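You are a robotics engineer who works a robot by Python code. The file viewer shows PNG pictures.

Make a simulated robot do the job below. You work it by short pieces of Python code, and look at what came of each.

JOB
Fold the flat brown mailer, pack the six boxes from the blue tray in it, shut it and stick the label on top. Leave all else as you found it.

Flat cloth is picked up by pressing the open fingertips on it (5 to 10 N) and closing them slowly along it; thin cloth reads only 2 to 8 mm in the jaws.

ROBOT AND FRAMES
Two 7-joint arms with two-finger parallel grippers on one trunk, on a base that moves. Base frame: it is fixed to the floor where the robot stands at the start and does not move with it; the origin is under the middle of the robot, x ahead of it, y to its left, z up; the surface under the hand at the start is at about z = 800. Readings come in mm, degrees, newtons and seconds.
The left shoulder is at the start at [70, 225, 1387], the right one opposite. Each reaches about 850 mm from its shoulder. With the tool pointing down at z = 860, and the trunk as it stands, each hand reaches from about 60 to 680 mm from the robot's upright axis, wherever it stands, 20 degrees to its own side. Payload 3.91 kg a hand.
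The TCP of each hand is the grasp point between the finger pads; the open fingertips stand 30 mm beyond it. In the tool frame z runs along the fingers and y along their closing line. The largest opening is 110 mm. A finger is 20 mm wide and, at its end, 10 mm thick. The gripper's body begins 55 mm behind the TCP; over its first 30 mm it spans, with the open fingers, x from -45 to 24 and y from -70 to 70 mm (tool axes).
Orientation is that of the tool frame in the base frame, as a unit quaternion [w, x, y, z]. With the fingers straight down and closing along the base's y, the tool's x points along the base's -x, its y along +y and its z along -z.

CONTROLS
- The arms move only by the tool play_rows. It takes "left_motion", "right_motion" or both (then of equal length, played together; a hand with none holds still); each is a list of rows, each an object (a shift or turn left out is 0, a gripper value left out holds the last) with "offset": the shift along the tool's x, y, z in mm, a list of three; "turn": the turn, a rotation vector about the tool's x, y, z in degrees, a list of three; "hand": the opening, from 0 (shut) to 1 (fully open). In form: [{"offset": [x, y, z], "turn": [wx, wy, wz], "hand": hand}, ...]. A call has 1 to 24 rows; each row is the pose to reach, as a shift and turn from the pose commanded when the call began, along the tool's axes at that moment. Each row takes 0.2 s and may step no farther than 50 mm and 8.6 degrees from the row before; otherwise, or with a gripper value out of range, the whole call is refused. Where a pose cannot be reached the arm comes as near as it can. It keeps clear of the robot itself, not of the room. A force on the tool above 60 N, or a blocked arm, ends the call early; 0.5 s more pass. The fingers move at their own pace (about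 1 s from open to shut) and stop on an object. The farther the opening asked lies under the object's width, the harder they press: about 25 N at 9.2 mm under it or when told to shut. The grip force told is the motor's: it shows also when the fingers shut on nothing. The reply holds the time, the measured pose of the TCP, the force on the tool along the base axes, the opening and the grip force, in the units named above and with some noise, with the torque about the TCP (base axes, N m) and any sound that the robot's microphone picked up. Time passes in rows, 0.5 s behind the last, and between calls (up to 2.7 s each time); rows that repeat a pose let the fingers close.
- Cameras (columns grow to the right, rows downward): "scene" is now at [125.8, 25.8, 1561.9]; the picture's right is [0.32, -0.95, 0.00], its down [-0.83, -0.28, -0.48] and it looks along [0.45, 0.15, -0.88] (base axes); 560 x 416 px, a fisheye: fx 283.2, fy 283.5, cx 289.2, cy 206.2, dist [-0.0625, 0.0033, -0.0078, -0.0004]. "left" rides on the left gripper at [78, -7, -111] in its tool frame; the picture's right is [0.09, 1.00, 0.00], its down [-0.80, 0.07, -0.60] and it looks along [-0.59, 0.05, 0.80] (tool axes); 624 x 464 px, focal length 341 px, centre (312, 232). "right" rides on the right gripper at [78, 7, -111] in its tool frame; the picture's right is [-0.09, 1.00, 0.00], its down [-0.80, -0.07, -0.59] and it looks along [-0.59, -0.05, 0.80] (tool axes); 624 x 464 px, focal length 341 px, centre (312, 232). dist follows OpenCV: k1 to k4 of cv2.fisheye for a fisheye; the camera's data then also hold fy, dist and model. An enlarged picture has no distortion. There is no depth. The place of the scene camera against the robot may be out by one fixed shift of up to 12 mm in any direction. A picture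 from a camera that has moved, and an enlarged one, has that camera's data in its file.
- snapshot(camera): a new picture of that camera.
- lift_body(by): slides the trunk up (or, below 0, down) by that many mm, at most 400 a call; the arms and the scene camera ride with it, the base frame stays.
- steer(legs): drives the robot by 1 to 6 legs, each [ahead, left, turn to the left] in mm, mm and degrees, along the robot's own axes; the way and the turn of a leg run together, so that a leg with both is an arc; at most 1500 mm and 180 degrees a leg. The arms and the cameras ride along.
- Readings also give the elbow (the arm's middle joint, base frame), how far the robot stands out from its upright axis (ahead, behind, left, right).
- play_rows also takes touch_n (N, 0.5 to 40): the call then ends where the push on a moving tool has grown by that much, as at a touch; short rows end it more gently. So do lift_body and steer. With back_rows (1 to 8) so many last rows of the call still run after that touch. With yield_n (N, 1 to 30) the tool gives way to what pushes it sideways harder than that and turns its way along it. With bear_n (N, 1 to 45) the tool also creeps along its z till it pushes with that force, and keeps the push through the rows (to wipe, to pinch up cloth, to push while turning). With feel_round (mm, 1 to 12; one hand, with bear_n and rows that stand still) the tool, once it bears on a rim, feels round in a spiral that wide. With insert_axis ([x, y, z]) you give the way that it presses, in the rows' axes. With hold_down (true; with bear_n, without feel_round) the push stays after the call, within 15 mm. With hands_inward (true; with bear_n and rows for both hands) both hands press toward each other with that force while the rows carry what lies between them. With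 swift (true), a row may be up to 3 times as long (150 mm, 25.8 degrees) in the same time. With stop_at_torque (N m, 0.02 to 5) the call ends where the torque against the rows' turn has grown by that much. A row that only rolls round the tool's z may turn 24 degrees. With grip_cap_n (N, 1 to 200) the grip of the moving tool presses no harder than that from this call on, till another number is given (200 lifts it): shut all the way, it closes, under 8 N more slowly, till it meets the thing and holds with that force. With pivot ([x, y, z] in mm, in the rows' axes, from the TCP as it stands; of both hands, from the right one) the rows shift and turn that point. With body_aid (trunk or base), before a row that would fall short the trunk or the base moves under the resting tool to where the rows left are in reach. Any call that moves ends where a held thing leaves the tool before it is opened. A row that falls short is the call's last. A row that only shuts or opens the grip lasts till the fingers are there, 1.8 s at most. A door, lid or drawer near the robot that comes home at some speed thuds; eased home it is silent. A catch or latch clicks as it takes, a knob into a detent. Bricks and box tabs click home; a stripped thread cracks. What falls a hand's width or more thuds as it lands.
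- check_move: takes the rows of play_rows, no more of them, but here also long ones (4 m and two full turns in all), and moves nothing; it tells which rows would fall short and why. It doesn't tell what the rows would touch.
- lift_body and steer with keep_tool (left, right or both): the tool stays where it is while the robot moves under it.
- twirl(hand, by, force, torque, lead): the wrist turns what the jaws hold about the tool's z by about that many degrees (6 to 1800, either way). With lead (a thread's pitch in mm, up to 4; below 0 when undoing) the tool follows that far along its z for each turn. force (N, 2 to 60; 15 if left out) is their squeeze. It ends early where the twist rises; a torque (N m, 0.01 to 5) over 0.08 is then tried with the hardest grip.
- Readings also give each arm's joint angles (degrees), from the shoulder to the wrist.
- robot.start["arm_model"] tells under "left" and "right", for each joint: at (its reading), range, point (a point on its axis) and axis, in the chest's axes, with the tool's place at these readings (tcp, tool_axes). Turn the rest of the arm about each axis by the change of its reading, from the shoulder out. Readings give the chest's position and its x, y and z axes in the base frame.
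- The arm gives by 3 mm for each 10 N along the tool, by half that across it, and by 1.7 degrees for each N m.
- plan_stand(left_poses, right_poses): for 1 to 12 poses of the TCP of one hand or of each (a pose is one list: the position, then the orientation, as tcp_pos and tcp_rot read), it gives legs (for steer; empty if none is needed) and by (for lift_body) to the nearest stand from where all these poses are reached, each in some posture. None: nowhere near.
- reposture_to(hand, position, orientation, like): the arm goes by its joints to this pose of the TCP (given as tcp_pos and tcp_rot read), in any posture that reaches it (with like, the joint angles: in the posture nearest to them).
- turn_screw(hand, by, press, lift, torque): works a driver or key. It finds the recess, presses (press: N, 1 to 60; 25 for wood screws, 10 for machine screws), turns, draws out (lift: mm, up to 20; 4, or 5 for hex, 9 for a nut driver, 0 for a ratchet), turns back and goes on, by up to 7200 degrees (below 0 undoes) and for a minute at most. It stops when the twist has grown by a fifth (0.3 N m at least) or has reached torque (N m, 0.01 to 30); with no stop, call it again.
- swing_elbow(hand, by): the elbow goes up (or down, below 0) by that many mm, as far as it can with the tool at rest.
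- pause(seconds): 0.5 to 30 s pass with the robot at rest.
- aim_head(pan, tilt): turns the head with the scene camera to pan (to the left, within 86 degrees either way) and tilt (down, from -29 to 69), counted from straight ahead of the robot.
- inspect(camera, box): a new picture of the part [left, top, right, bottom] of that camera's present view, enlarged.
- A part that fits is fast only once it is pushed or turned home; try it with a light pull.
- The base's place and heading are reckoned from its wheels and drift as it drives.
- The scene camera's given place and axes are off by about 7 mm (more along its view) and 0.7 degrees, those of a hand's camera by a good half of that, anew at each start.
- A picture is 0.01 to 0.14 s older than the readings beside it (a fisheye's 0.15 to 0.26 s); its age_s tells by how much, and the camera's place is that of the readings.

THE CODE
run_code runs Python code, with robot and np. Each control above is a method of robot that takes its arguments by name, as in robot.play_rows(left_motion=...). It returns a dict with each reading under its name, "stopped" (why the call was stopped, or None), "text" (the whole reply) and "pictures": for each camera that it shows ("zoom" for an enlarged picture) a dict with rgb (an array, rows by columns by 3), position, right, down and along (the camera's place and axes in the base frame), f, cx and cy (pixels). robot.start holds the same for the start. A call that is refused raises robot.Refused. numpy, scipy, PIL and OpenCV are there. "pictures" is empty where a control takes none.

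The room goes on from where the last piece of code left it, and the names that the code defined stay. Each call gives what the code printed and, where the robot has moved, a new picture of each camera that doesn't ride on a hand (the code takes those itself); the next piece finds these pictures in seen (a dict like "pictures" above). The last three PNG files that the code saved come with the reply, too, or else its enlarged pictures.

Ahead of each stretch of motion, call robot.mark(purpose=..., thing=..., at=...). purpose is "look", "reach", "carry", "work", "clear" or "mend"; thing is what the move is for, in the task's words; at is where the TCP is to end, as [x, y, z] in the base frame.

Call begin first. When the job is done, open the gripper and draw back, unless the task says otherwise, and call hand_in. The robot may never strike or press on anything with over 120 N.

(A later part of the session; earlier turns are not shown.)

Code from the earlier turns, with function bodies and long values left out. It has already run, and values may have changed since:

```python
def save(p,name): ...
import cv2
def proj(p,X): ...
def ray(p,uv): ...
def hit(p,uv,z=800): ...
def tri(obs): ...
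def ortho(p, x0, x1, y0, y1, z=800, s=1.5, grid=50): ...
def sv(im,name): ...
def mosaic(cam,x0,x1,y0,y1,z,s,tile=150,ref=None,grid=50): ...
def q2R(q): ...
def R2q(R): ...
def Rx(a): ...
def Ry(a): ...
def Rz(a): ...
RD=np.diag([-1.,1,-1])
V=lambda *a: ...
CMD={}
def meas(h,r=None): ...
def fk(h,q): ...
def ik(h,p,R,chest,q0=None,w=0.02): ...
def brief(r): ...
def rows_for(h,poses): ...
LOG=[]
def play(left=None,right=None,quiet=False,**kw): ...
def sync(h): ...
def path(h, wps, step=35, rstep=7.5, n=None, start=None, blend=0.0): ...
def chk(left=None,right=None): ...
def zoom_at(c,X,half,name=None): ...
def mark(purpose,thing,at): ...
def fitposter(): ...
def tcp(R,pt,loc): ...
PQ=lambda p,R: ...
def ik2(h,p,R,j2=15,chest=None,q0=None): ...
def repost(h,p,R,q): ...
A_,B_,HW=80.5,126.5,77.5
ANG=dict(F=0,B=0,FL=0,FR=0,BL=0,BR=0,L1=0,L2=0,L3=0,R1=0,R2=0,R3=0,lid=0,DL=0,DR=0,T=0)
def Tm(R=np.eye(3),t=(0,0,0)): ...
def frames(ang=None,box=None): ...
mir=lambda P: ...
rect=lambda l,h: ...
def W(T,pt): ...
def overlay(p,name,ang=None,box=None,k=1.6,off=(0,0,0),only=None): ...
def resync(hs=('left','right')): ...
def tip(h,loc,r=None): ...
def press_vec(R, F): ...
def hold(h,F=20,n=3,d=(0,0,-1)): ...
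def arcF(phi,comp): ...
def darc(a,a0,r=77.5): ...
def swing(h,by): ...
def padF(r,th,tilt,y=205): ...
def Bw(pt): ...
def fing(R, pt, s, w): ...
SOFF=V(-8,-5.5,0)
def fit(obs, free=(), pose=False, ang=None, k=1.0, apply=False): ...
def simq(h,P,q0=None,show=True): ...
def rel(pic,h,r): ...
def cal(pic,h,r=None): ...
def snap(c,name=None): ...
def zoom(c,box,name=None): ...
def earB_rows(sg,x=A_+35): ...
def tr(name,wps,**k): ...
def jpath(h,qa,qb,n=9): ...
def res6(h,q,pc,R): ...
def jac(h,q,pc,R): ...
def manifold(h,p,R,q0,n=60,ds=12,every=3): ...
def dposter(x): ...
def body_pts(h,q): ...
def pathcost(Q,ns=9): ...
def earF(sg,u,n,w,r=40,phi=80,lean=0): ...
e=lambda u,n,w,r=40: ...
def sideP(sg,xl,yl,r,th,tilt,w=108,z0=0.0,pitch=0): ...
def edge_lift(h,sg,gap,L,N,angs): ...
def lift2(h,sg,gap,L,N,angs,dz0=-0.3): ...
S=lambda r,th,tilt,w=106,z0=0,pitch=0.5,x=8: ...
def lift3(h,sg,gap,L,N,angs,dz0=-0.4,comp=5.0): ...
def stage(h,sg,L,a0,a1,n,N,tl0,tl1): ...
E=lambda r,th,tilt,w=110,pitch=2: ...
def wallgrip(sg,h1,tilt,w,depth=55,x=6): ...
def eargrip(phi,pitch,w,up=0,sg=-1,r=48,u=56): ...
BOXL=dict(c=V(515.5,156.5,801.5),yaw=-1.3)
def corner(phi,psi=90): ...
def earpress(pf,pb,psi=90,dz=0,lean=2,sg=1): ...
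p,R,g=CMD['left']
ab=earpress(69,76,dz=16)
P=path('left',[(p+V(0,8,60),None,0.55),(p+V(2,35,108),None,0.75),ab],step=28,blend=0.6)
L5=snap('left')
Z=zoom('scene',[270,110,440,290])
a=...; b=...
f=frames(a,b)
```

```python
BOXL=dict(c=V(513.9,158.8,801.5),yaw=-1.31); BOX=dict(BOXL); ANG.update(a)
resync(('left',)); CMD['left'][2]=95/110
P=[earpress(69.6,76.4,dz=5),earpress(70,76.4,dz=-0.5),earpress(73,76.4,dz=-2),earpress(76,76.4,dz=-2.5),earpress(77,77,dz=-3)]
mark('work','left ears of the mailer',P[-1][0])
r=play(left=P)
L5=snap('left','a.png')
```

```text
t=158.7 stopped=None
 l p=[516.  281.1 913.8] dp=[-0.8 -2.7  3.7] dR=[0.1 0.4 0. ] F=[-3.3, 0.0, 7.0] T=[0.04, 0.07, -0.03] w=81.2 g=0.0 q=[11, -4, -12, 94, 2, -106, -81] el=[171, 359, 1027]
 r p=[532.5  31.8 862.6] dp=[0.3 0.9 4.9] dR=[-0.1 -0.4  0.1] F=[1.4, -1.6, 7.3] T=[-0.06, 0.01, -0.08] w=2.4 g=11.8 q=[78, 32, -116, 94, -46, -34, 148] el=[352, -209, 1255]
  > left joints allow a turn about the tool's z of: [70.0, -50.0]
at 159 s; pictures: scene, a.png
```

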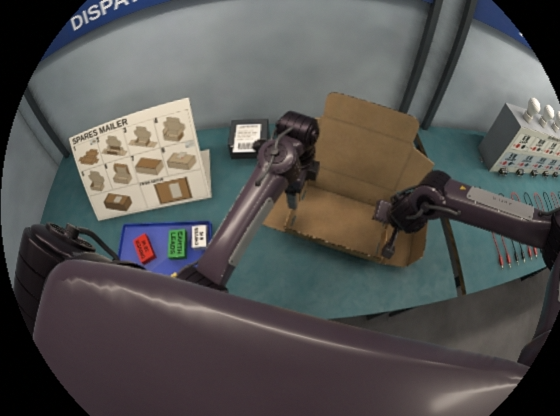

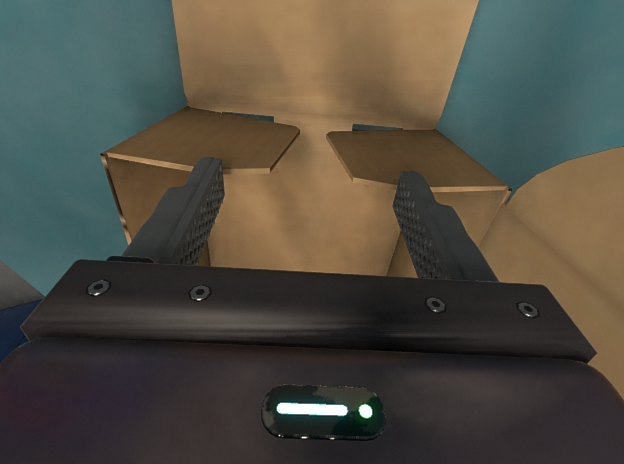

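```python
pr,Rr,_=CMD['right']
PL=[earpress(77,77,dz=-4.5),earpress(77,77,dz=-5),earpress(77.5,77.5,dz=-5),earpress(79,79,92,dz=-5),earpress(81,81,95,dz=-5),earpress(83,83,98,dz=-5),earpress(85,85,101,dz=-5),earpress(87,87,103,dz=-5),earpress(88.5,88.5,104,dz=-5)]
prm=meas('right')[0]
PR=[(pr,Rr,0.0),(pr+V(0,0,2),Rr,0.16)]+[(pr+V(0,0,4),Rr,0.18)]*7
mark('work','front and back walls of the mailer',PL[-1][0])
r=play(left=PL,right=PR,grip_cap_n=200)
L5=snap('left','a.png')
if r['left_contact_force'][2]>4:
    r=hold('left',18,n=4)
    L6=snap('left'); overlay(L6,'b.png',ang=dict(F=89,B=89,FL=104,BL=104))
```

```text
t=161.4 stopped=None
 l p=[518.7 269.  906.1] dp=[ 2.2 -2.2  6.5] dR=[-0.3 -0.7  0.2] F=[0.4, 0.5, 12.1] T=[0.01, -0.17, 0.03] w=52.9 g=0.3 q=[11, -4, -13, 93, 3, -103, -80] el=[173, 355, 1028]
 r p=[532.5  31.1 861.2] dp=[ 0.3  0.2 -0.5] dR=[ 0.1 -0.   0.3] F=[0.1, -0.3, -0.2] T=[0.02, 0.01, -0.02] w=19.5 g=0.1 q=[78, 32, -116, 95, -46, -34, 148] el=[354, -213, 1258]
  > left joints allow a turn about the tool's z of: [70.0, -50.0]
  > right joints allow a turn about the tool's z of: [200.0, -340.0]
t=162.4 stopped=None
 l p=[518.9 268.7 905.6] dp=[ 2.4 -2.5  6. ] dR=[-0.4 -0.9  0.4] F=[-0.3, 0.0, 18.7] T=[0.03, -0.17, 0.03] w=52.6 g=0.0 q=[11, -4, -13, 93, 3, -103, -80] el=[173, 355, 1028]
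 r p=[531.2  30.7 862.5] dp=[-1.  -0.2  0.8] dR=[ 0.1 -0.   0.3] F=[0.1, 0.2, 0.1] T=[0.04, 0.0, 0.01] w=19.5 g=0.1 q=[78, 32, -116, 95, -46, -33, 148] el=[354, -213, 1258]
  > left_mean force: [-0.44, 0.27, 16.08]
  > right_mean force: [0.05, -0.19, 0.02]
  > left joints allow a turn about the tool's z of: [70.0, -50.0]
at 162 s; pictures: scene, a.png, b.png
```

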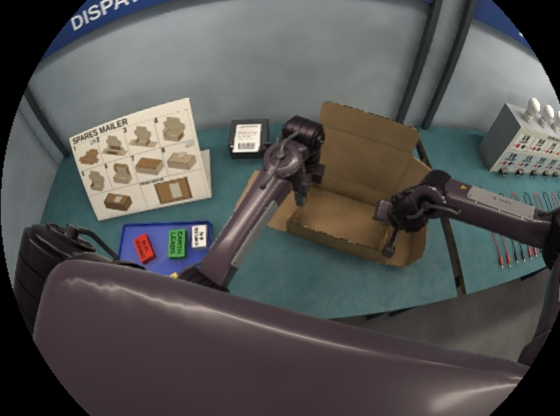

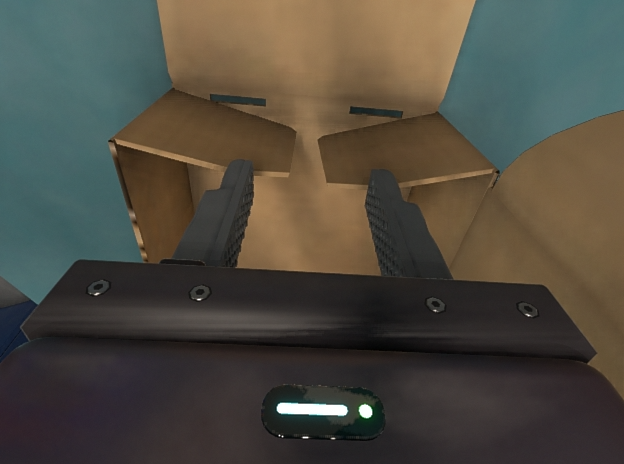

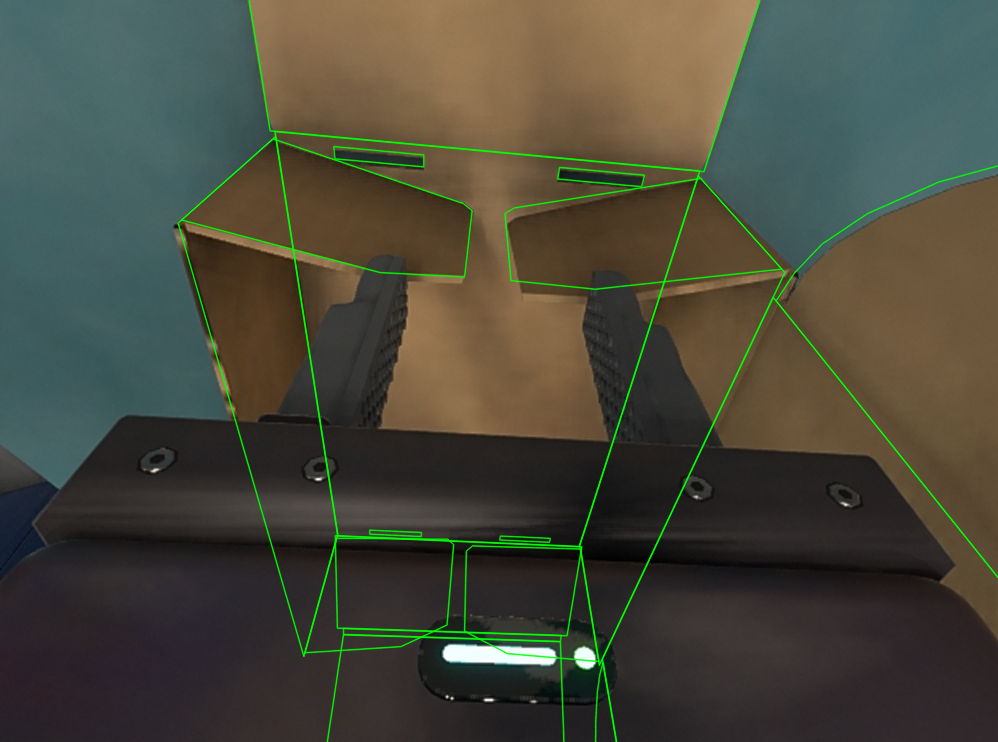

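```python
ANG.update(F=88.5,B=86.5,FL=105,BL=106)
BOX=dict(c=V(513.2,156.2,801.5),yaw=-1.3); BOXR=dict(BOX)
def oz(sg,o,z,tilt,w,x=-3,pitch=0):
    R=Rz(BOX['yaw'])@Rx(-sg*tilt)@Ry(-pitch)@RD
    return fing(R,Bw((x,sg*(B_+o),z)),sg,w)
def pol(sg,r,th,tilt,w,**k): return oz(sg,r*np.cos(np.radians(th)),r*np.sin(np.radians(th)),tilt,w,**k)
resync(('right',)); p,R,g=CMD['right']; CMD['right'][2]=0.18
P=path('right',[(p-R[:,2]*45+V(8,0,0),R,0.2),(p+V(-18,-12,92),Rx(8)@Ry(8)@R,0.3),oz(-1,100,132,28,95,pitch=3),oz(-1,108,75,44,110),oz(-1,100,30,48,110),oz(-1,87,15,48,110)],step=32,blend=0.6)
ph1=[pol(-1,r_,th,48,110) for r_,th in((78,13),(76,16),(75.5,22),(74,30),(71,40),(68,51),(66,62),(65,72),(64.5,81),(64,86),(64,88.5))]
print(len(P)); c=chk(right=P); q=simq('right',P[::2]); q=simq('right',ph1[::2],q)
```

```text
11
every row is in reach
1 [524.  31. 892.] [  81.   33. -114.   99.  -51.  -33.  152.] 0.0 [ 351. -219. 1269.]
2 [514.  19. 947.] [  86.   42. -109.  105.  -56.  -19.  151.] 0.0 [ 329. -258. 1297.]
3 [508. -14. 969.] [  87.   54. -106.  105.  -53.   -2.  142.] 0.0 [ 286. -303. 1303.]
4 [504. -45. 973.] [  85.   60. -105.   99.  -49.   17.  132.] 0.0 [ 257. -324. 1298.]
5 [505. -58. 931.] [  76.   60. -106.   88.  -38.   32.  125.] 0.0 [ 254. -322. 1272.]
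6 [506. -43. 877.] [  68.   54. -106.   80.  -30.   35.  123.] 0.0 [ 269. -304. 1240.]
1 [506. -32. 880.] [  68.   54. -106.   81.  -30.   34.  124.] 0.0 [ 271. -302. 1239.]
2 [506. -26. 891.] [  69.   54. -105.   83.  -31.   33.  125.] 0.0 [ 270. -304. 1244.]
3 [506. -10. 908.] [  70.   55. -104.   86.  -32.   31.  127.] 0.0 [ 271. -305. 1249.]
4 [507.  13. 921.] [  71.   54. -103.   89.  -32.   28.  130.] 0.0 [ 275. -302. 1250.]
5 [507.  34. 926.] [  71.   52. -102.   90.  -32.   26.  132.] 0.0 [ 282. -296. 1248.]
6 [508.  43. 926.] [  71.   51. -102.   90.  -32.   25.  133.] 0.0 [ 285. -293. 1247.]
at 162 s; pictures: scene
```

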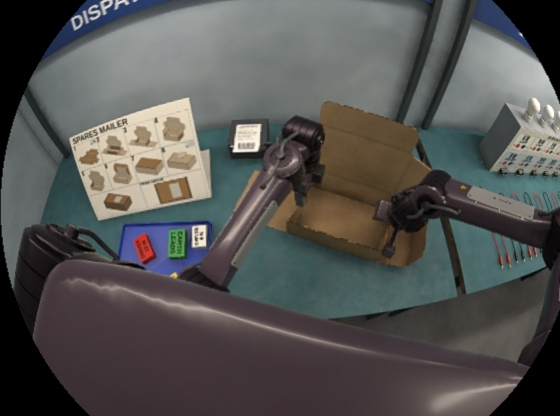

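```python
P=path('right',[(p-R[:,2]*45+V(8,0,0),R,0.25),(p+V(-18,-12,92),Rx(8)@Ry(8)@R,0.6),oz(-1,108,136,28,110,pitch=3),oz(-1,116,80,44,110),oz(-1,102,30,48,110),oz(-1,88,15,48,110)],step=32,blend=0.5)
c=chk(right=P); assert 'every row' in c['text']
mark('reach','right side wall of the mailer',P[-1][0])
r=play(right=P)
R5=snap('right'); overlay(R5,'a.png'); Z=zoom('scene',[300,150,440,290]); overlay(Z,'c.png',off=SOFF)
```

```text
every row is in reach
t=165.0 stopped=None
 l p=[518.7 267.8 907.3] dp=[-0.3 -0.8  7.3] dR=[-0.4 -0.8  0.2] F=[-0.5, 0.6, 18.3] T=[-0.05, -0.17, 0.04] w=51.9 g=0.0 q=[10, -4, -13, 93, 3, -103, -80] el=[171, 354, 1031]
 r p=[504.3 -44.1 878.2] dp=[-1.4 -0.4  0.8] dR=[0.3 0.1 0.5] F=[-0.1, -0.6, 0.2] T=[0.0, 0.03, 0.02] w=109.9 g=0.1 q=[68, 55, -106, 81, -30, 36, 123] el=[270, -303, 1242]
  > right joints allow a turn about the tool's z of: [60.0, -320.0]
at 165 s; pictures: scene, a.png, c.png
```

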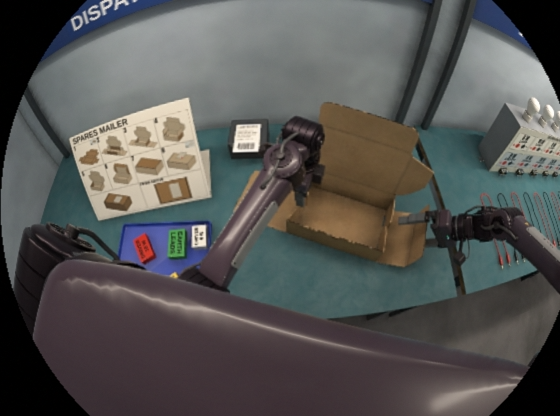

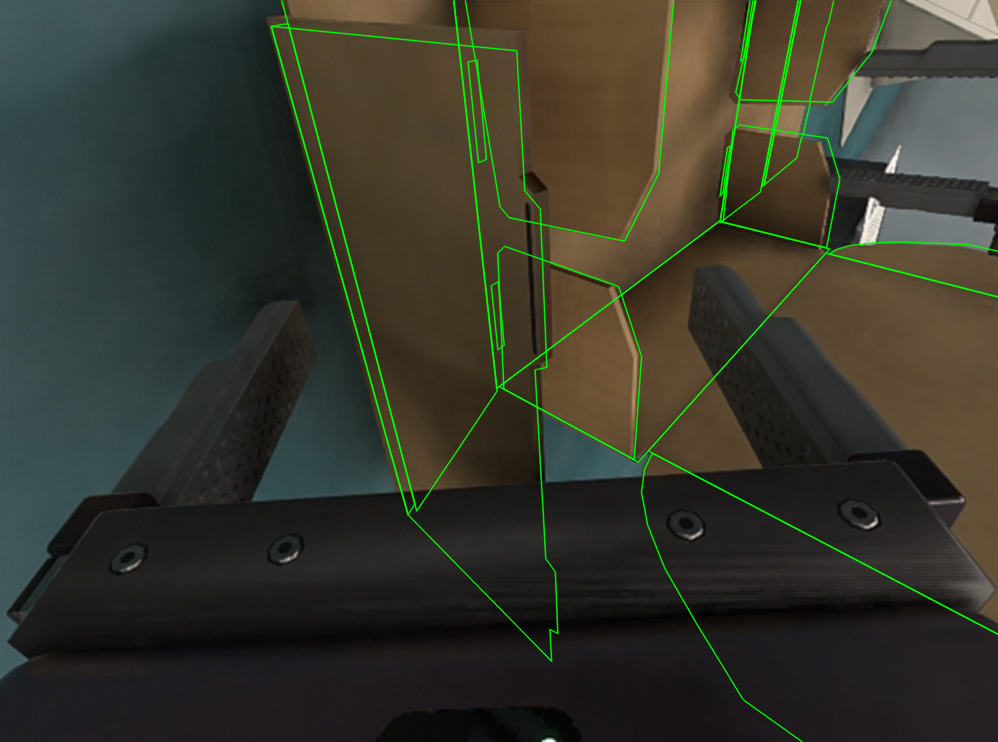

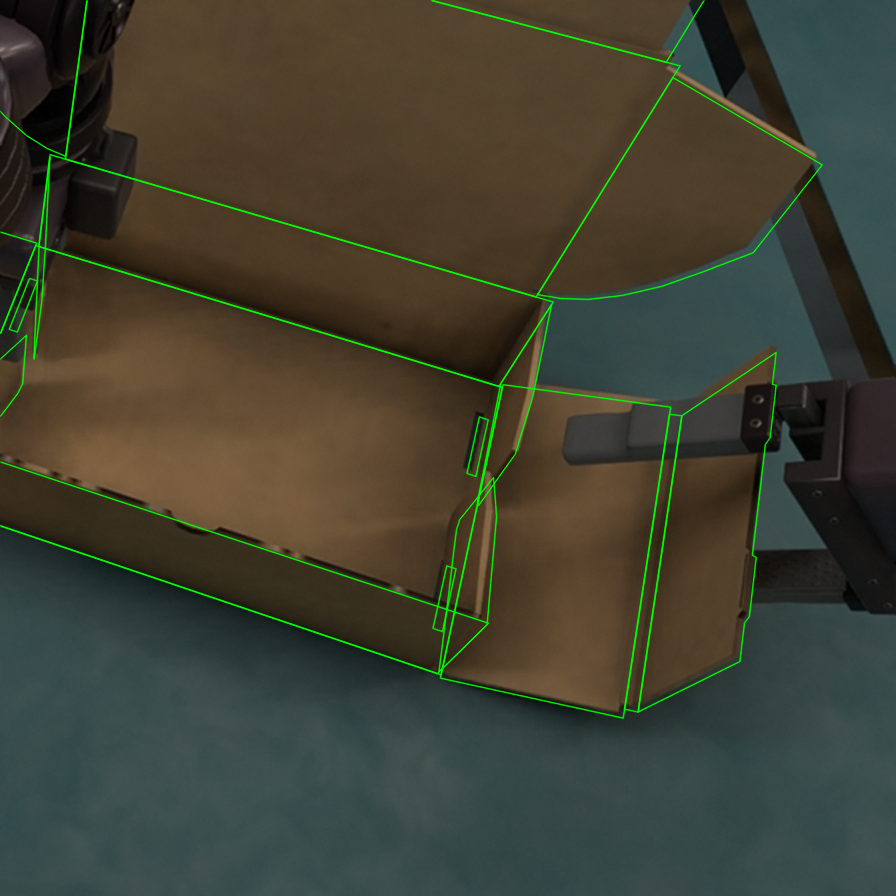

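```python
resync(('right',))
c=chk(right=ph1); assert 'every row' in c['text']
mark('work','right side wall of the mailer',ph1[-1][0])
r=play(right=ph1)
R5=snap('right'); overlay(R5,'a.png',ang=dict(R1=90)); Z=zoom('scene',[300,150,440,290],'c.png'); L5=snap('left','b.png')
```

```text
every row is in reach
t=167.5 stopped=None
 l p=[518.7 267.6 907.3] dp=[-0.3 -1.   7.3] dR=[-0.3 -0.8  0.2] F=[-0.6, -0.3, 18.5] T=[-0.07, -0.15, 0.0] w=52.3 g=0.1 q=[10, -4, -13, 93, 3, -103, -80] el=[170, 354, 1027]
 r p=[510.7  42.5 925. ] dp=[ 3.1 -0.1 -1.4] dR=[-0.1  0.2  0.4] F=[-1.0, -2.2, -1.0] T=[-0.12, 0.03, -0.01] w=109.9 g=0.8 q=[71, 51, -102, 90, -32, 26, 133] el=[286, -292, 1248]
  > right joints allow a turn about the tool's z of: [50.0, -320.0]
at 168 s; pictures: scene, a.png, c.png, b.png
```

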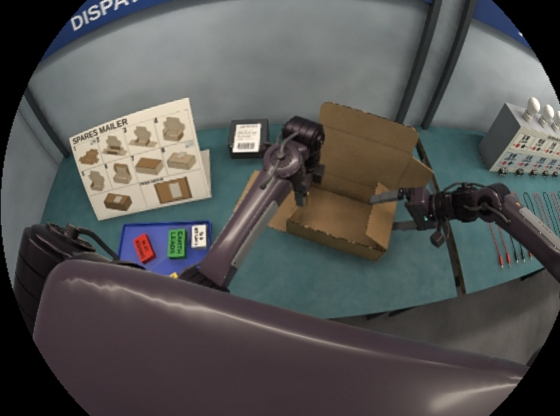

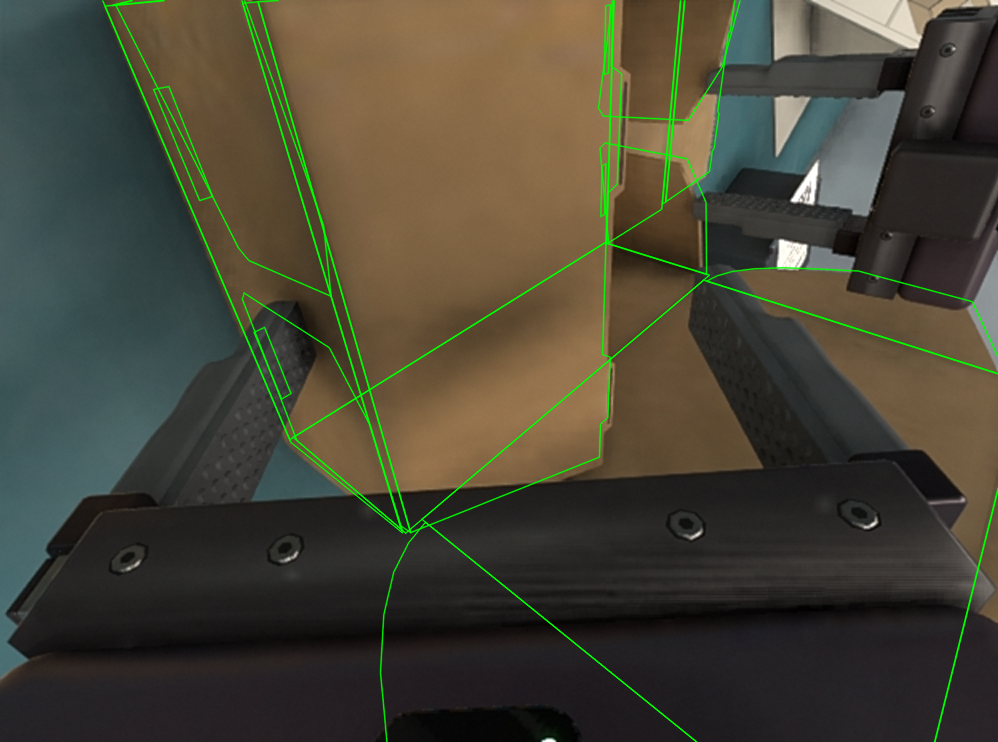

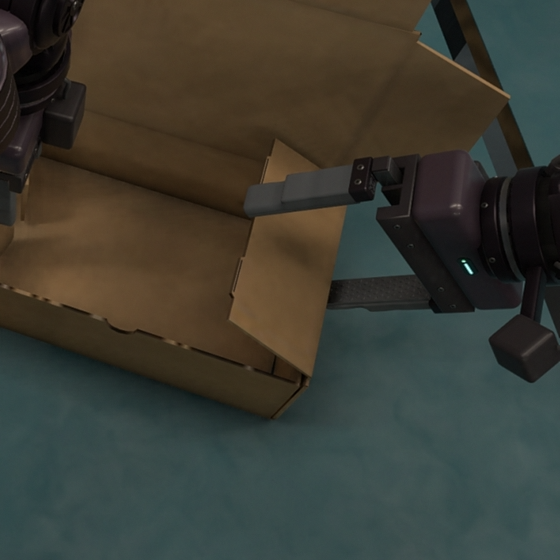

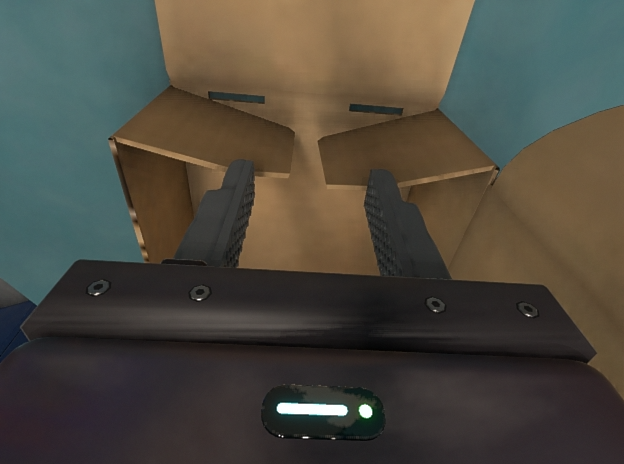

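```python
import inspect as _i
s=snap('scene'); z=zoom('scene',[270,120,450,280],'z.png'); a=snap('right','r.png'); b=snap('left','l.png')
```

```text
at 168 s; pictures: z.png, r.png, l.png
```

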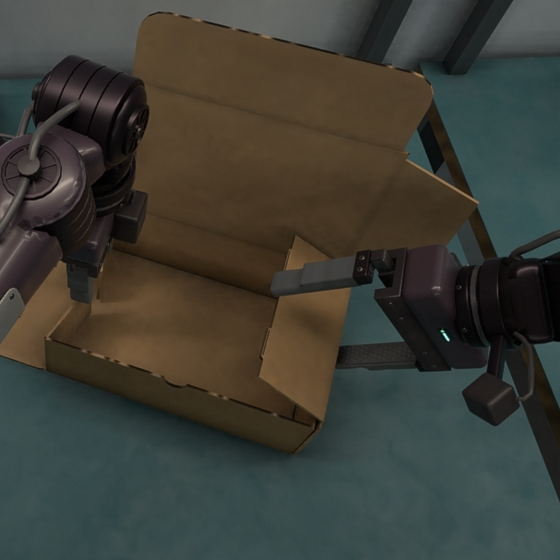

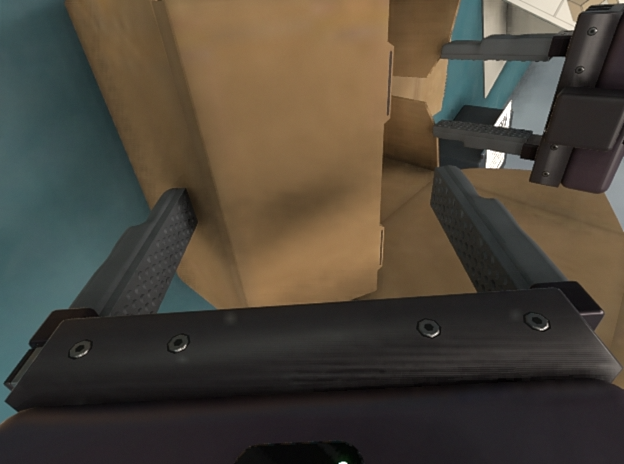

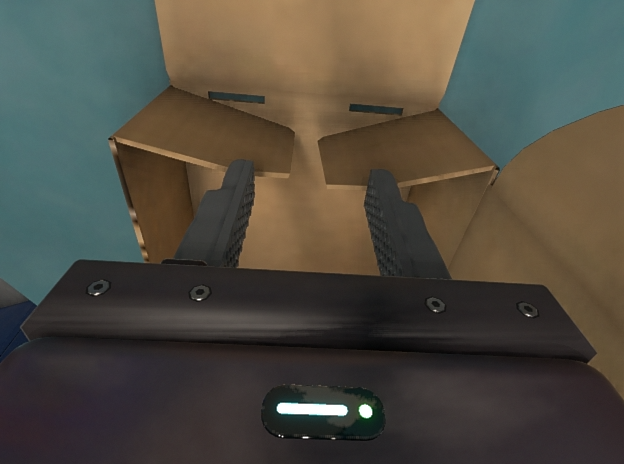

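```python
seq=[(64,47,96),(64,46,82),(64,45,69),(64,42,65.5),(64,36,63.7),(64,30,62),(63,24.5,60),(62,19,57.6),(60,14.5,55.3),(58,10.5,53),(55,7,49.5),(52,4,46)]
P=[oz(-1,1.0,z,t,w) for z,t,w in seq]
print(CMD['right'][0],meas('right')[0])
for p in P: print(np.round(p[0],1),round(p[2]*110,1))
chk(right=P); simq('right',P)
```

```text
[507.6  42.6 926.4] [510.7  42.5 925. ]
[507.6  39.6 921.1] 96.0
[507.5  35.7 915.8] 82.0
[507.4  32.  911.1] 69.0
[507.4  33.1 909.7] 65.5
[507.5  36.9 908.5] 63.7
[507.6  40.6 907. ] 62.0
[507.6  43.7 904.2] 60.0
[507.7  46.3 901.2] 57.6
[507.7  48.1 897.5] 55.3
[507.8  49.4 893.8] 53.0
[507.8  49.7 889.3] 49.5
[507.8  49.6 885. ] 46.0
every row is in reach
1 [508.  40. 921.] [  71.   51. -103.   90.  -32.   25.  133.] 0.0 [ 286. -293. 1247.]
2 [507.  36. 916.] [  71.   50. -103.   89.  -33.   24.  132.] 0.0 [ 287. -292. 1246.]
3 [507.  32. 911.] [  71.   50. -104.   89.  -33.   24.  132.] 0.0 [ 288. -292. 1246.]
4 [507.  33. 910.] [  72.   49. -104.   90.  -35.   21.  133.] 0.0 [ 292. -289. 1249.]
5 [507.  37. 908.] [  75.   47. -105.   91.  -39.   16.  135.] 0.0 [ 303. -280. 1256.]
6 [508.  41. 907.] [  77.   44. -106.   91.  -43.   11.  138.] 0.0 [ 315. -269. 1261.]
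7 [508.  44. 904.] [  79.   41. -107.   91.  -47.    7.  140.] 0.0 [ 327. -256. 1265.]
8 [508.  46. 901.] [  80.   37. -108.   90.  -51.    4.  143.] 0.0 [ 339. -241. 1269.]
9 [508.  48. 897.] [  81.   34. -109.   89.  -54.    1.  145.] 0.0 [ 349. -226. 1271.]
10 [508.  49. 894.] [  82.   31. -110.   87.  -57.   -0.  147.] 0.0 [ 357. -212. 1272.]
11 [508.  50. 889.] [  82.   28. -111.   86.  -59.   -2.  149.] 0.0 [ 364. -198. 1273.]
12 [508.  50. 885.] [  82.   26. -111.   84.  -61.   -3.  150.] 0.0 [ 369. -186. 1272.]
at 168 s; pictures: scene
```

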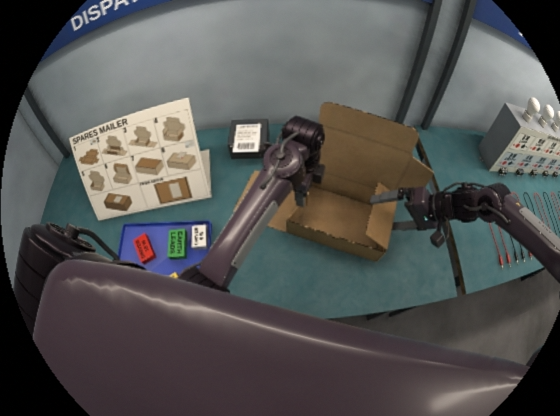

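```python
mark('work','mailer right side wall',P[-1][0])
r=play(right=P)
a=snap('right','r.png'); z=zoom('scene',[270,120,450,280],'z.png')
```

```text
t=170.4 stopped=None
 l p=[518.6 265.9 905. ] dp=[-0.4 -2.7  5. ] dR=[-0.4 -0.8  0.1] F=[-1.6, -1.8, 18.1] T=[-0.06, -0.17, -0.04] w=52.3 g=0.0 q=[11, -4, -13, 93, 3, -103, -80] el=[169, 351, 1025]
 r p=[510.4  48.1 887.4] dp=[ 2.6 -1.5  2.4] dR=[-0.2 -0.2  0. ] F=[-0.6, -4.2, 3.7] T=[-0.13, -0.03, -0.05] w=46.5 g=2.2 q=[84, 26, -113, 86, -61, -2, 151] el=[372, -182, 1278]
  > right joints allow a turn about the tool's z of: [30.0, -340.0]
at 170 s; pictures: scene, r.png, z.png
```

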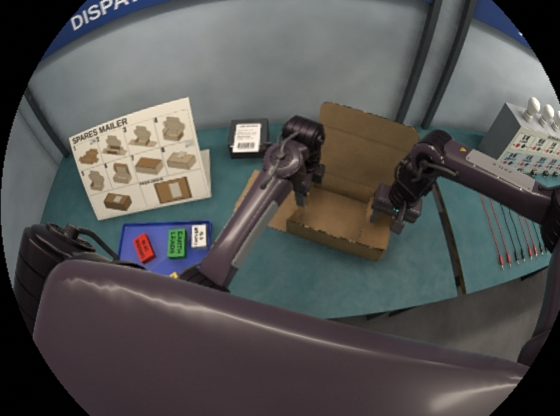

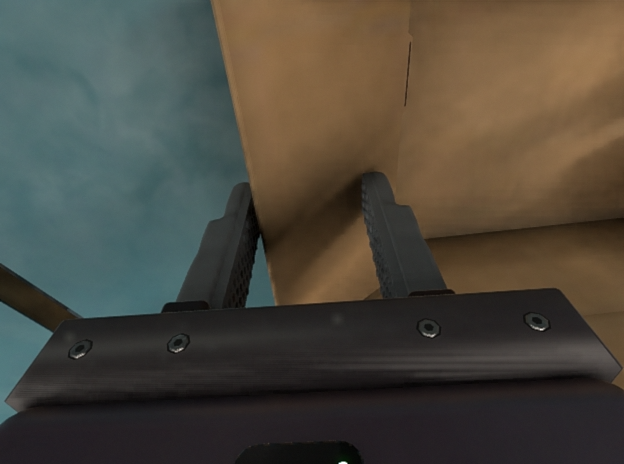

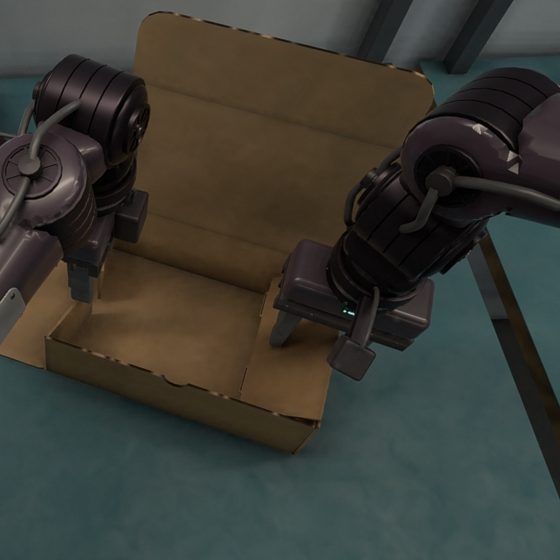

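```python
seq=[(48,2.7,41.5),(44,1.5,37),(41.5,0.7,32.5),(39,0,28),(37,0,24),(35,0,20),(34,0,16),(34,0,16)]
P=[oz(-1,1.5,z,t,w) for z,t,w in seq]
chk(right=P)
mark('work','mailer right side wall',P[-1][0])
r=play(right=P); print(r['text'])
a=snap('right','r.png'); z=zoom('scene',[320,170,420,270],'z.png')
```

```text
every row is in reach
t=172.0 stopped=None
 l p=[518.6 266.  905. ] dp=[-0.4 -2.6  5. ] dR=[-0.5 -0.9  0.1] F=[1.0, -4.4, 16.7] T=[-0.06, -0.15, -0.03] w=52.3 g=0.1 q=[11, -4, -13, 93, 3, -103, -80] el=[170, 357, 1026]
 r p=[509.9  37.1 871.1] dp=[2.4 0.8 5.6] dR=[ 0.2 -0.1  0. ] F=[-0.8, -1.2, 10.3] T=[0.04, -0.01, -0.08] w=19.0 g=10.4 q=[83, 24, -114, 83, -62, -4, 151] el=[371, -174, 1271]
  > right joints allow a turn about the tool's z of: [30.0, -340.0]
clock: 172.0
left_tcp_pos: [518.6, 266.0, 905.0]
left_tcp_rot: [0.021, 0.714, 0.699, -0.01]
left_contact_force: [1.0, -4.4, 16.7]
left_still pressing with: 18
left_torque: [-0.06, -0.15, -0.03]
left_gripper_width: 52.3
left_grip_force: 0.1
left_joint angles: [10.7, -4.3, -13.2, 93.1, 2.6, -103.0, -80.2]
left_elbow: [169.9, 356.8, 1025.6]
right_tcp_pos: [509.9, 37.1, 871.1]
right_tcp_rot: [0.001, 0.011, 1.0, 0.002]
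right_contact_force: [-0.8, -1.2, 10.3]
right_torque: [0.04, -0.01, -0.08]
right_gripper_width: 19.0
right_grip_force: 10.4
right_joint angles: [82.6, 24.4, -114.1, 82.9, -61.9, -3.5, 150.6]
right_elbow: [371.2, -173.8, 1270.6]
right joints allow a turn about the tool's z of: [30.0, -340.0]
trunk travel left (down, up): [-812.0, 128.0]
robot x, y, heading: [25.5, 156.6, -0.1]
stands out: [549.0, 265.0, 282.0, 412.0]
chest position: [26.0, 153.9, 1314.3]
chest axes: [[1.0, 0.0023, -0.0012], [-0.0023, 1.0, 0.0012], [0.0012, -0.0011, 1.0]]
head pan, tilt: [18.7, 61.2]
at 172 s; pictures: scene, r.png, z.png
```

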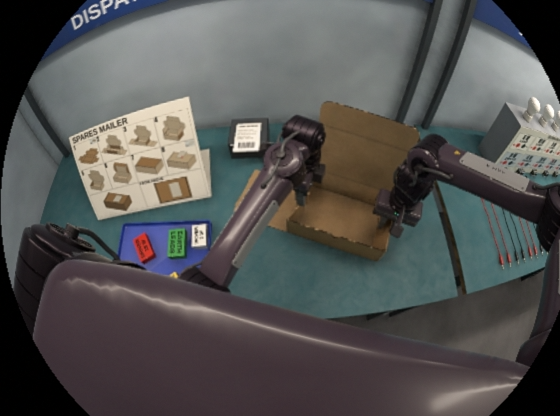

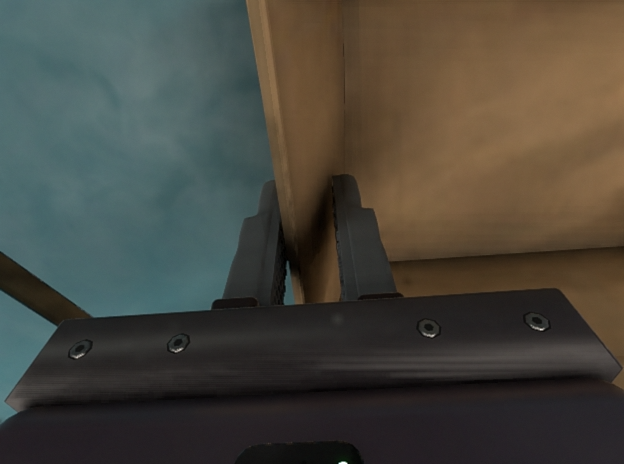

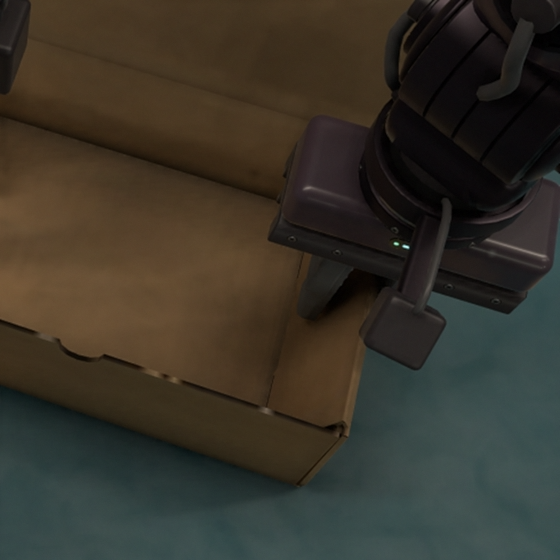

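```python
P=[oz(-1,1.5,z,0,w) for z,w in[(35,13),(36,10),(36,9),(36,9),(36,9),(36,9)]]
P=[(p,R,g) for (p,R,_),g in zip(P,[0.09,0.04,0,0,0,0])]
r=play(right=P); print([l for l in r['text'].split('\n') if 'sound' in l.lower() or 'click' in l.lower()])
a=snap('right','r.png'); z=zoom('scene',[320,170,420,270],'z.png')
```

```text
t=175.6 stopped=None
 l p=[518.6 266.2 904.9] dp=[-0.4 -2.4  4.9] dR=[-0.4 -0.7  0.1] F=[-1.4, -2.1, 17.4] T=[-0.05, -0.15, -0.04] w=52.2 g=0.0 q=[11, -4, -13, 93, 3, -103, -80] el=[168, 354, 1022]
 r p=[509.9  32.5 868.2] dp=[ 2.5 -0.3  0.7] dR=[ 0.3 -0.  -0.2] F=[2.7, 0.7, 1.1] T=[0.04, -0.12, -0.19] w=9.0 g=24.5 q=[82, 25, -114, 83, -62, -4, 150] el=[370, -177, 1270]
  > left_mean force: [-1.52, -2.76, 17.82]
  > right_mean force: [1.66, 1.93, 1.2]
  > right joints allow a turn about the tool's z of: [30.0, -340.0]
[]
at 176 s; pictures: scene, r.png, z.png
```

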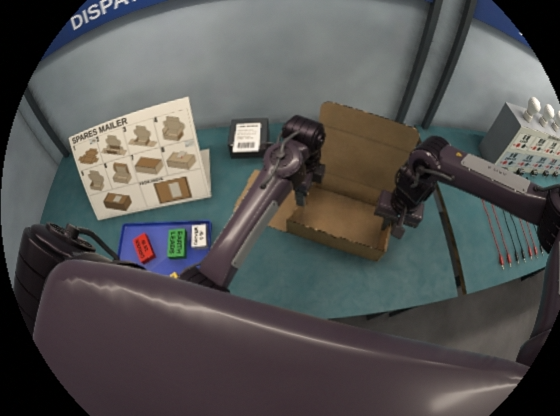

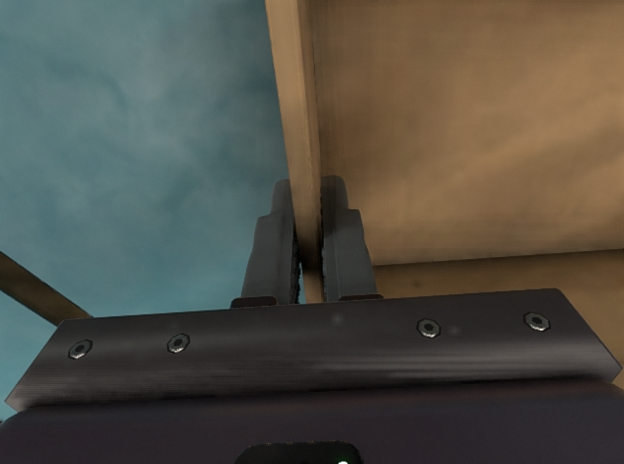

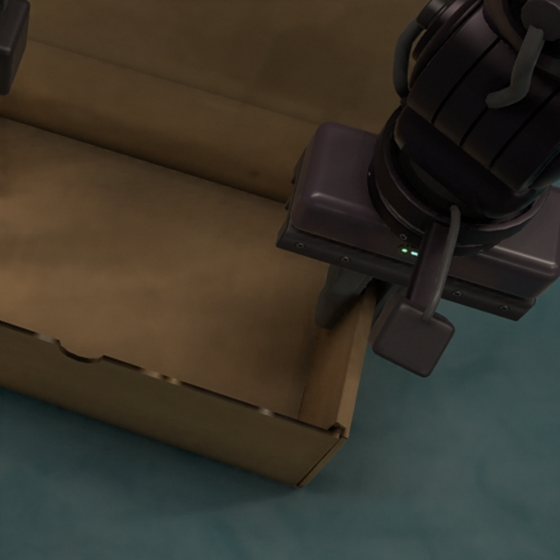

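```python
print(r['text']); print([k for k in r.keys()])
for x in LOG:
    for l in x['text'].split('\n'):
        if any(w in l.lower() for w in('sound','click','heard','thud','microph')): print(x.get('clock'),l)
z1=zoom('scene',[362,205,402,265],'z.png'); a=zoom('right',[250,0,400,200],'r.png'); b=zoom('right',[240,170,400,320],'r2.png')
```

```text
clock: 175.6
left_tcp_pos: [518.6, 266.2, 904.9]
left_tcp_rot: [0.019, 0.714, 0.699, -0.011]
left_contact_force: [-1.4, -2.1, 17.4]
left_mean force: [-1.52, -2.76, 17.82]
left_still pressing with: 18
left_torque: [-0.05, -0.15, -0.04]
left_gripper_width: 52.2
left_grip_force: 0.0
left_joint angles: [10.6, -4.2, -13.2, 93.4, 2.6, -103.2, -80.1]
left_elbow: [168.4, 354.3, 1021.9]
right_tcp_pos: [509.9, 32.5, 868.2]
right_tcp_rot: [0.0, 0.013, 1.0, 0.003]
right_contact_force: [2.7, 0.7, 1.1]
right_mean force: [1.66, 1.93, 1.2]
right_torque: [0.04, -0.12, -0.19]
right_gripper_width: 9.0
right_grip_force: 24.5
right_joint angles: [82.3, 25.1, -114.2, 83.1, -61.7, -3.8, 150.3]
right_elbow: [370.5, -176.8, 1269.5]
right joints allow a turn about the tool's z of: [30.0, -340.0]
trunk travel left (down, up): [-812.0, 128.0]
robot x, y, heading: [25.5, 156.6, -0.1]
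stands out: [550.0, 265.0, 283.0, 415.0]
chest position: [28.3, 154.3, 1314.1]
chest axes: [[1.0, 0.0021, -0.0023], [-0.0021, 1.0, 0.001], [0.0023, -0.001, 1.0]]
head pan, tilt: [18.7, 61.2]
['stopped', 'text', 'clock', 'left_tcp_pos', 'left_tcp_rot', 'left_contact_force', 'left_mean force', 'left_still pressing with', 'left_torque', 'left_gripper_width', 'left_grip_force', 'left_joint angles', 'left_elbow', 'right_tcp_pos', 'right_tcp_rot', 'right_contact_force', 'right_mean force', 'right_torque', 'right_gripper_width', 'right_grip_force', 'right_joint angles', 'right_elbow', "right joints allow a turn about the tool's z of", 'trunk travel left (down, up)', 'robot x, y, heading', 'stands out', 'chest position', 'chest axes', 'head pan, tilt', 'pictures']
at 176 s; pictures: z.png, r.png, r2.png
```

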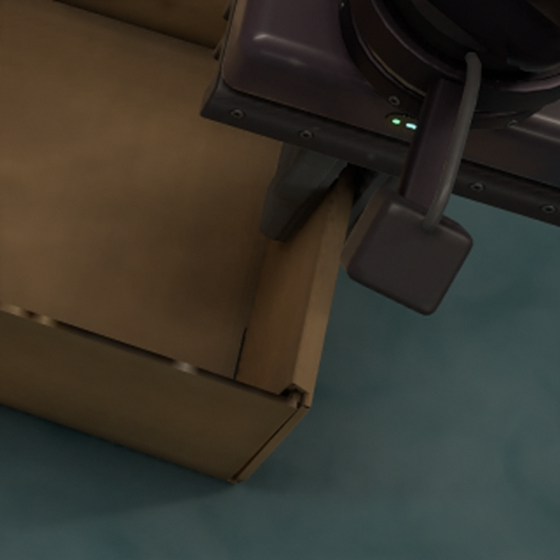

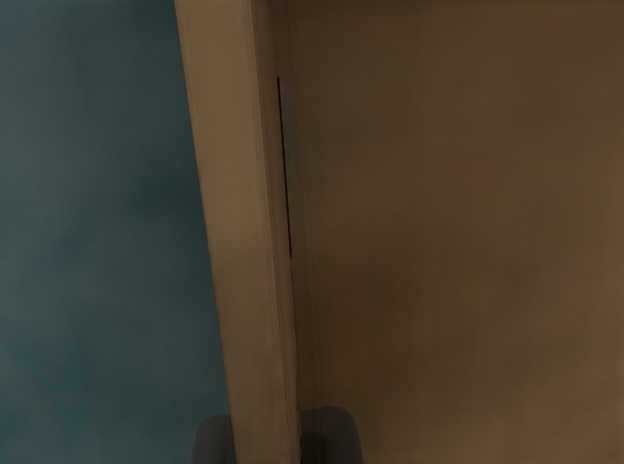

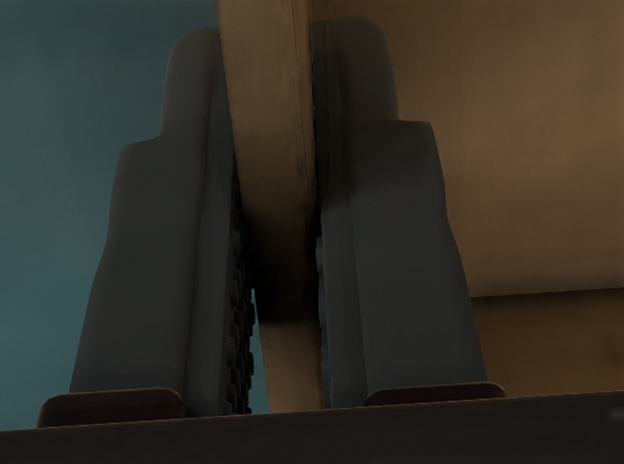

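```python
p,R,g=CMD['right']
P=[(p+V(0,0,-d),R,None) for d in(3,6,9,12,15,15,15)]
mark('work','mailer right side wall',P[-1][0])
r=play(right=P); 
z1=zoom('scene',[362,205,402,265],'z.png'); a=zoom('right',[250,0,400,200],'r.png')
```

```text
t=177.7 stopped=None
 l p=[518.3 266.  904.7] dp=[-0.7 -2.6  4.7] dR=[-0.4 -1.2  0.1] F=[2.1, -1.6, 18.1] T=[-0.01, -0.21, 0.02] w=52.0 g=0.2 q=[11, -4, -13, 93, 3, -103, -80] el=[170, 354, 1025]
 r p=[511.4  32.7 864.1] dp=[ 4.  -0.1 11.6] dR=[-0.1 -0.3 -0.1] F=[-2.1, -5.1, 29.1] T=[-0.12, 0.01, -0.15] w=8.7 g=24.4 q=[82, 24, -114, 82, -62, -4, 150] el=[371, -174, 1266]
  > left_mean force: [2.09, -1.8, 18.95]
  > right_mean force: [-1.81, -5.15, 28.27]
  > right joints allow a turn about the tool's z of: [30.0, -340.0]
at 178 s; pictures: scene, z.png, r.png
```

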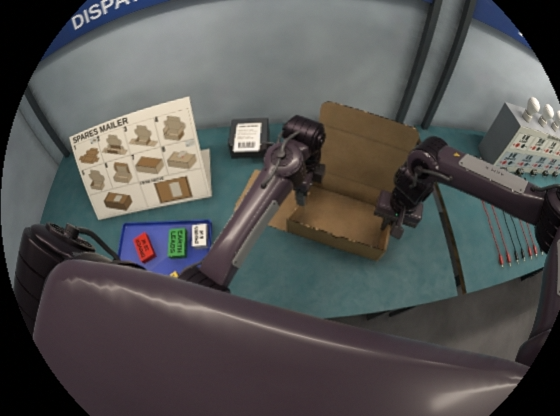

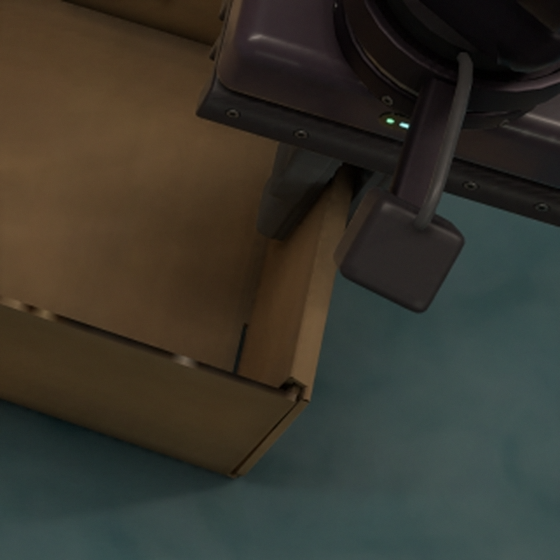

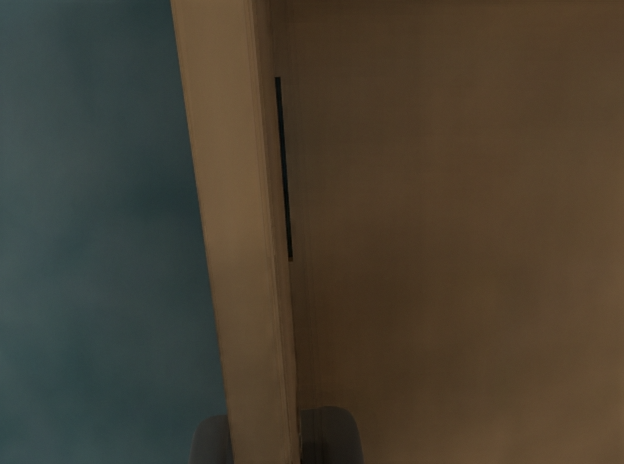

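```python
z1=zoom('scene',[374,236,394,256],'z.png')
a=zoom('right',[240,0,360,90],'r.png')
b=snap('right','r2.png')
print(a['position'],z1['position'],z1['f'])
```

```text
[432.   42.5 968.2] [ 145.2  177.9 1490.2] 2089.1
at 178 s; pictures: z.png, r.png, r2.png
```

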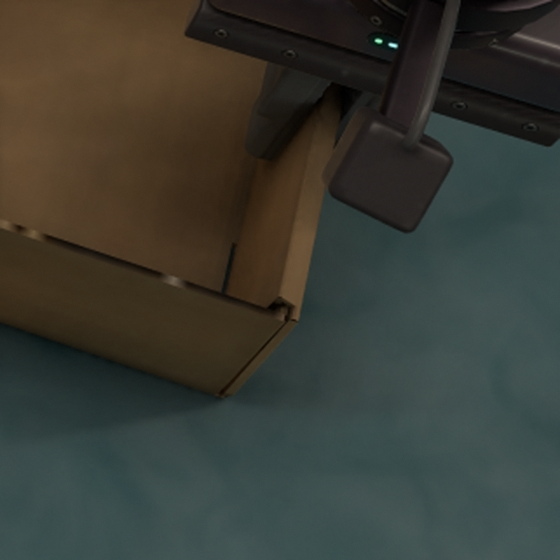

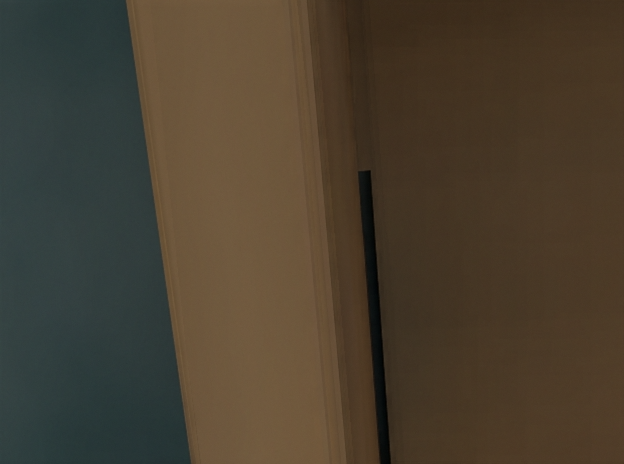

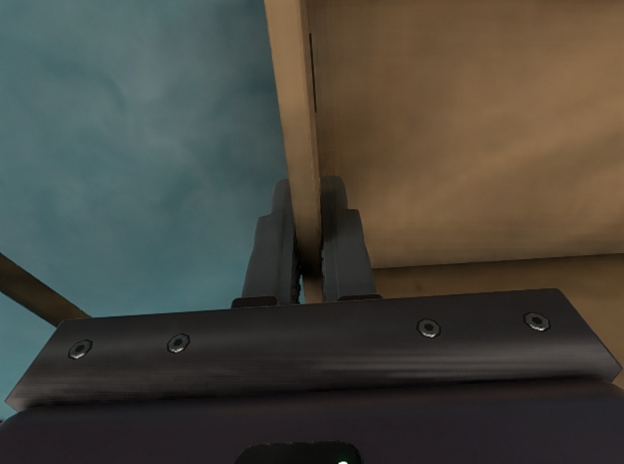

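```python
im=np.asarray(z1['rgb']).astype(np.float32)
c=im[255:345,240:330]; c=np.clip((c/ c.max())**0.7*255,0,255).astype(np.uint8)
c=cv2.resize(c,None,fx=8,fy=8,interpolation=cv2.INTER_CUBIC)
c2=c.copy()
for R2,col in((50,(255,0,0)),(90,(0,255,0))):
    f=frames({'R1':90,'R2':R2,'R3':180-90-R2+90})
    pts=[W(f['R1'],(60,-79,0)),W(f['R2'],(0,-79,0)),W(f['R3'],(0,-79,0)),W(f['R3'],(20,-79,0))]
    uv=np.array([proj(z1,x+SOFF) for x in pts]); print(R2,np.round(pts,1),uv)
    cv2.polylines(c2,[np.int32((uv-[240,255]+0.5)*8)],False,col,1)
sv(np.hstack([c,c2]),'c.png')
```

```text
50 [[431.4  31.5 861.5]
 [431.4  31.5 880. ]
 [431.4  35.7 883.5]
 [431.4  35.7 863.5]] [[287.3 337.5]
 [306.3 317.7]
 [296.2 309.2]
 [275.9 331. ]]
90 [[431.4  31.5 861.5]
 [431.4  31.5 880. ]
 [431.5  37.  880. ]
 [431.5  37.  860. ]] [[287.3 337.5]
 [306.3 317.7]
 [288.3 311.8]
 [268.4 333.3]]
at 178 s; pictures: c.png
```

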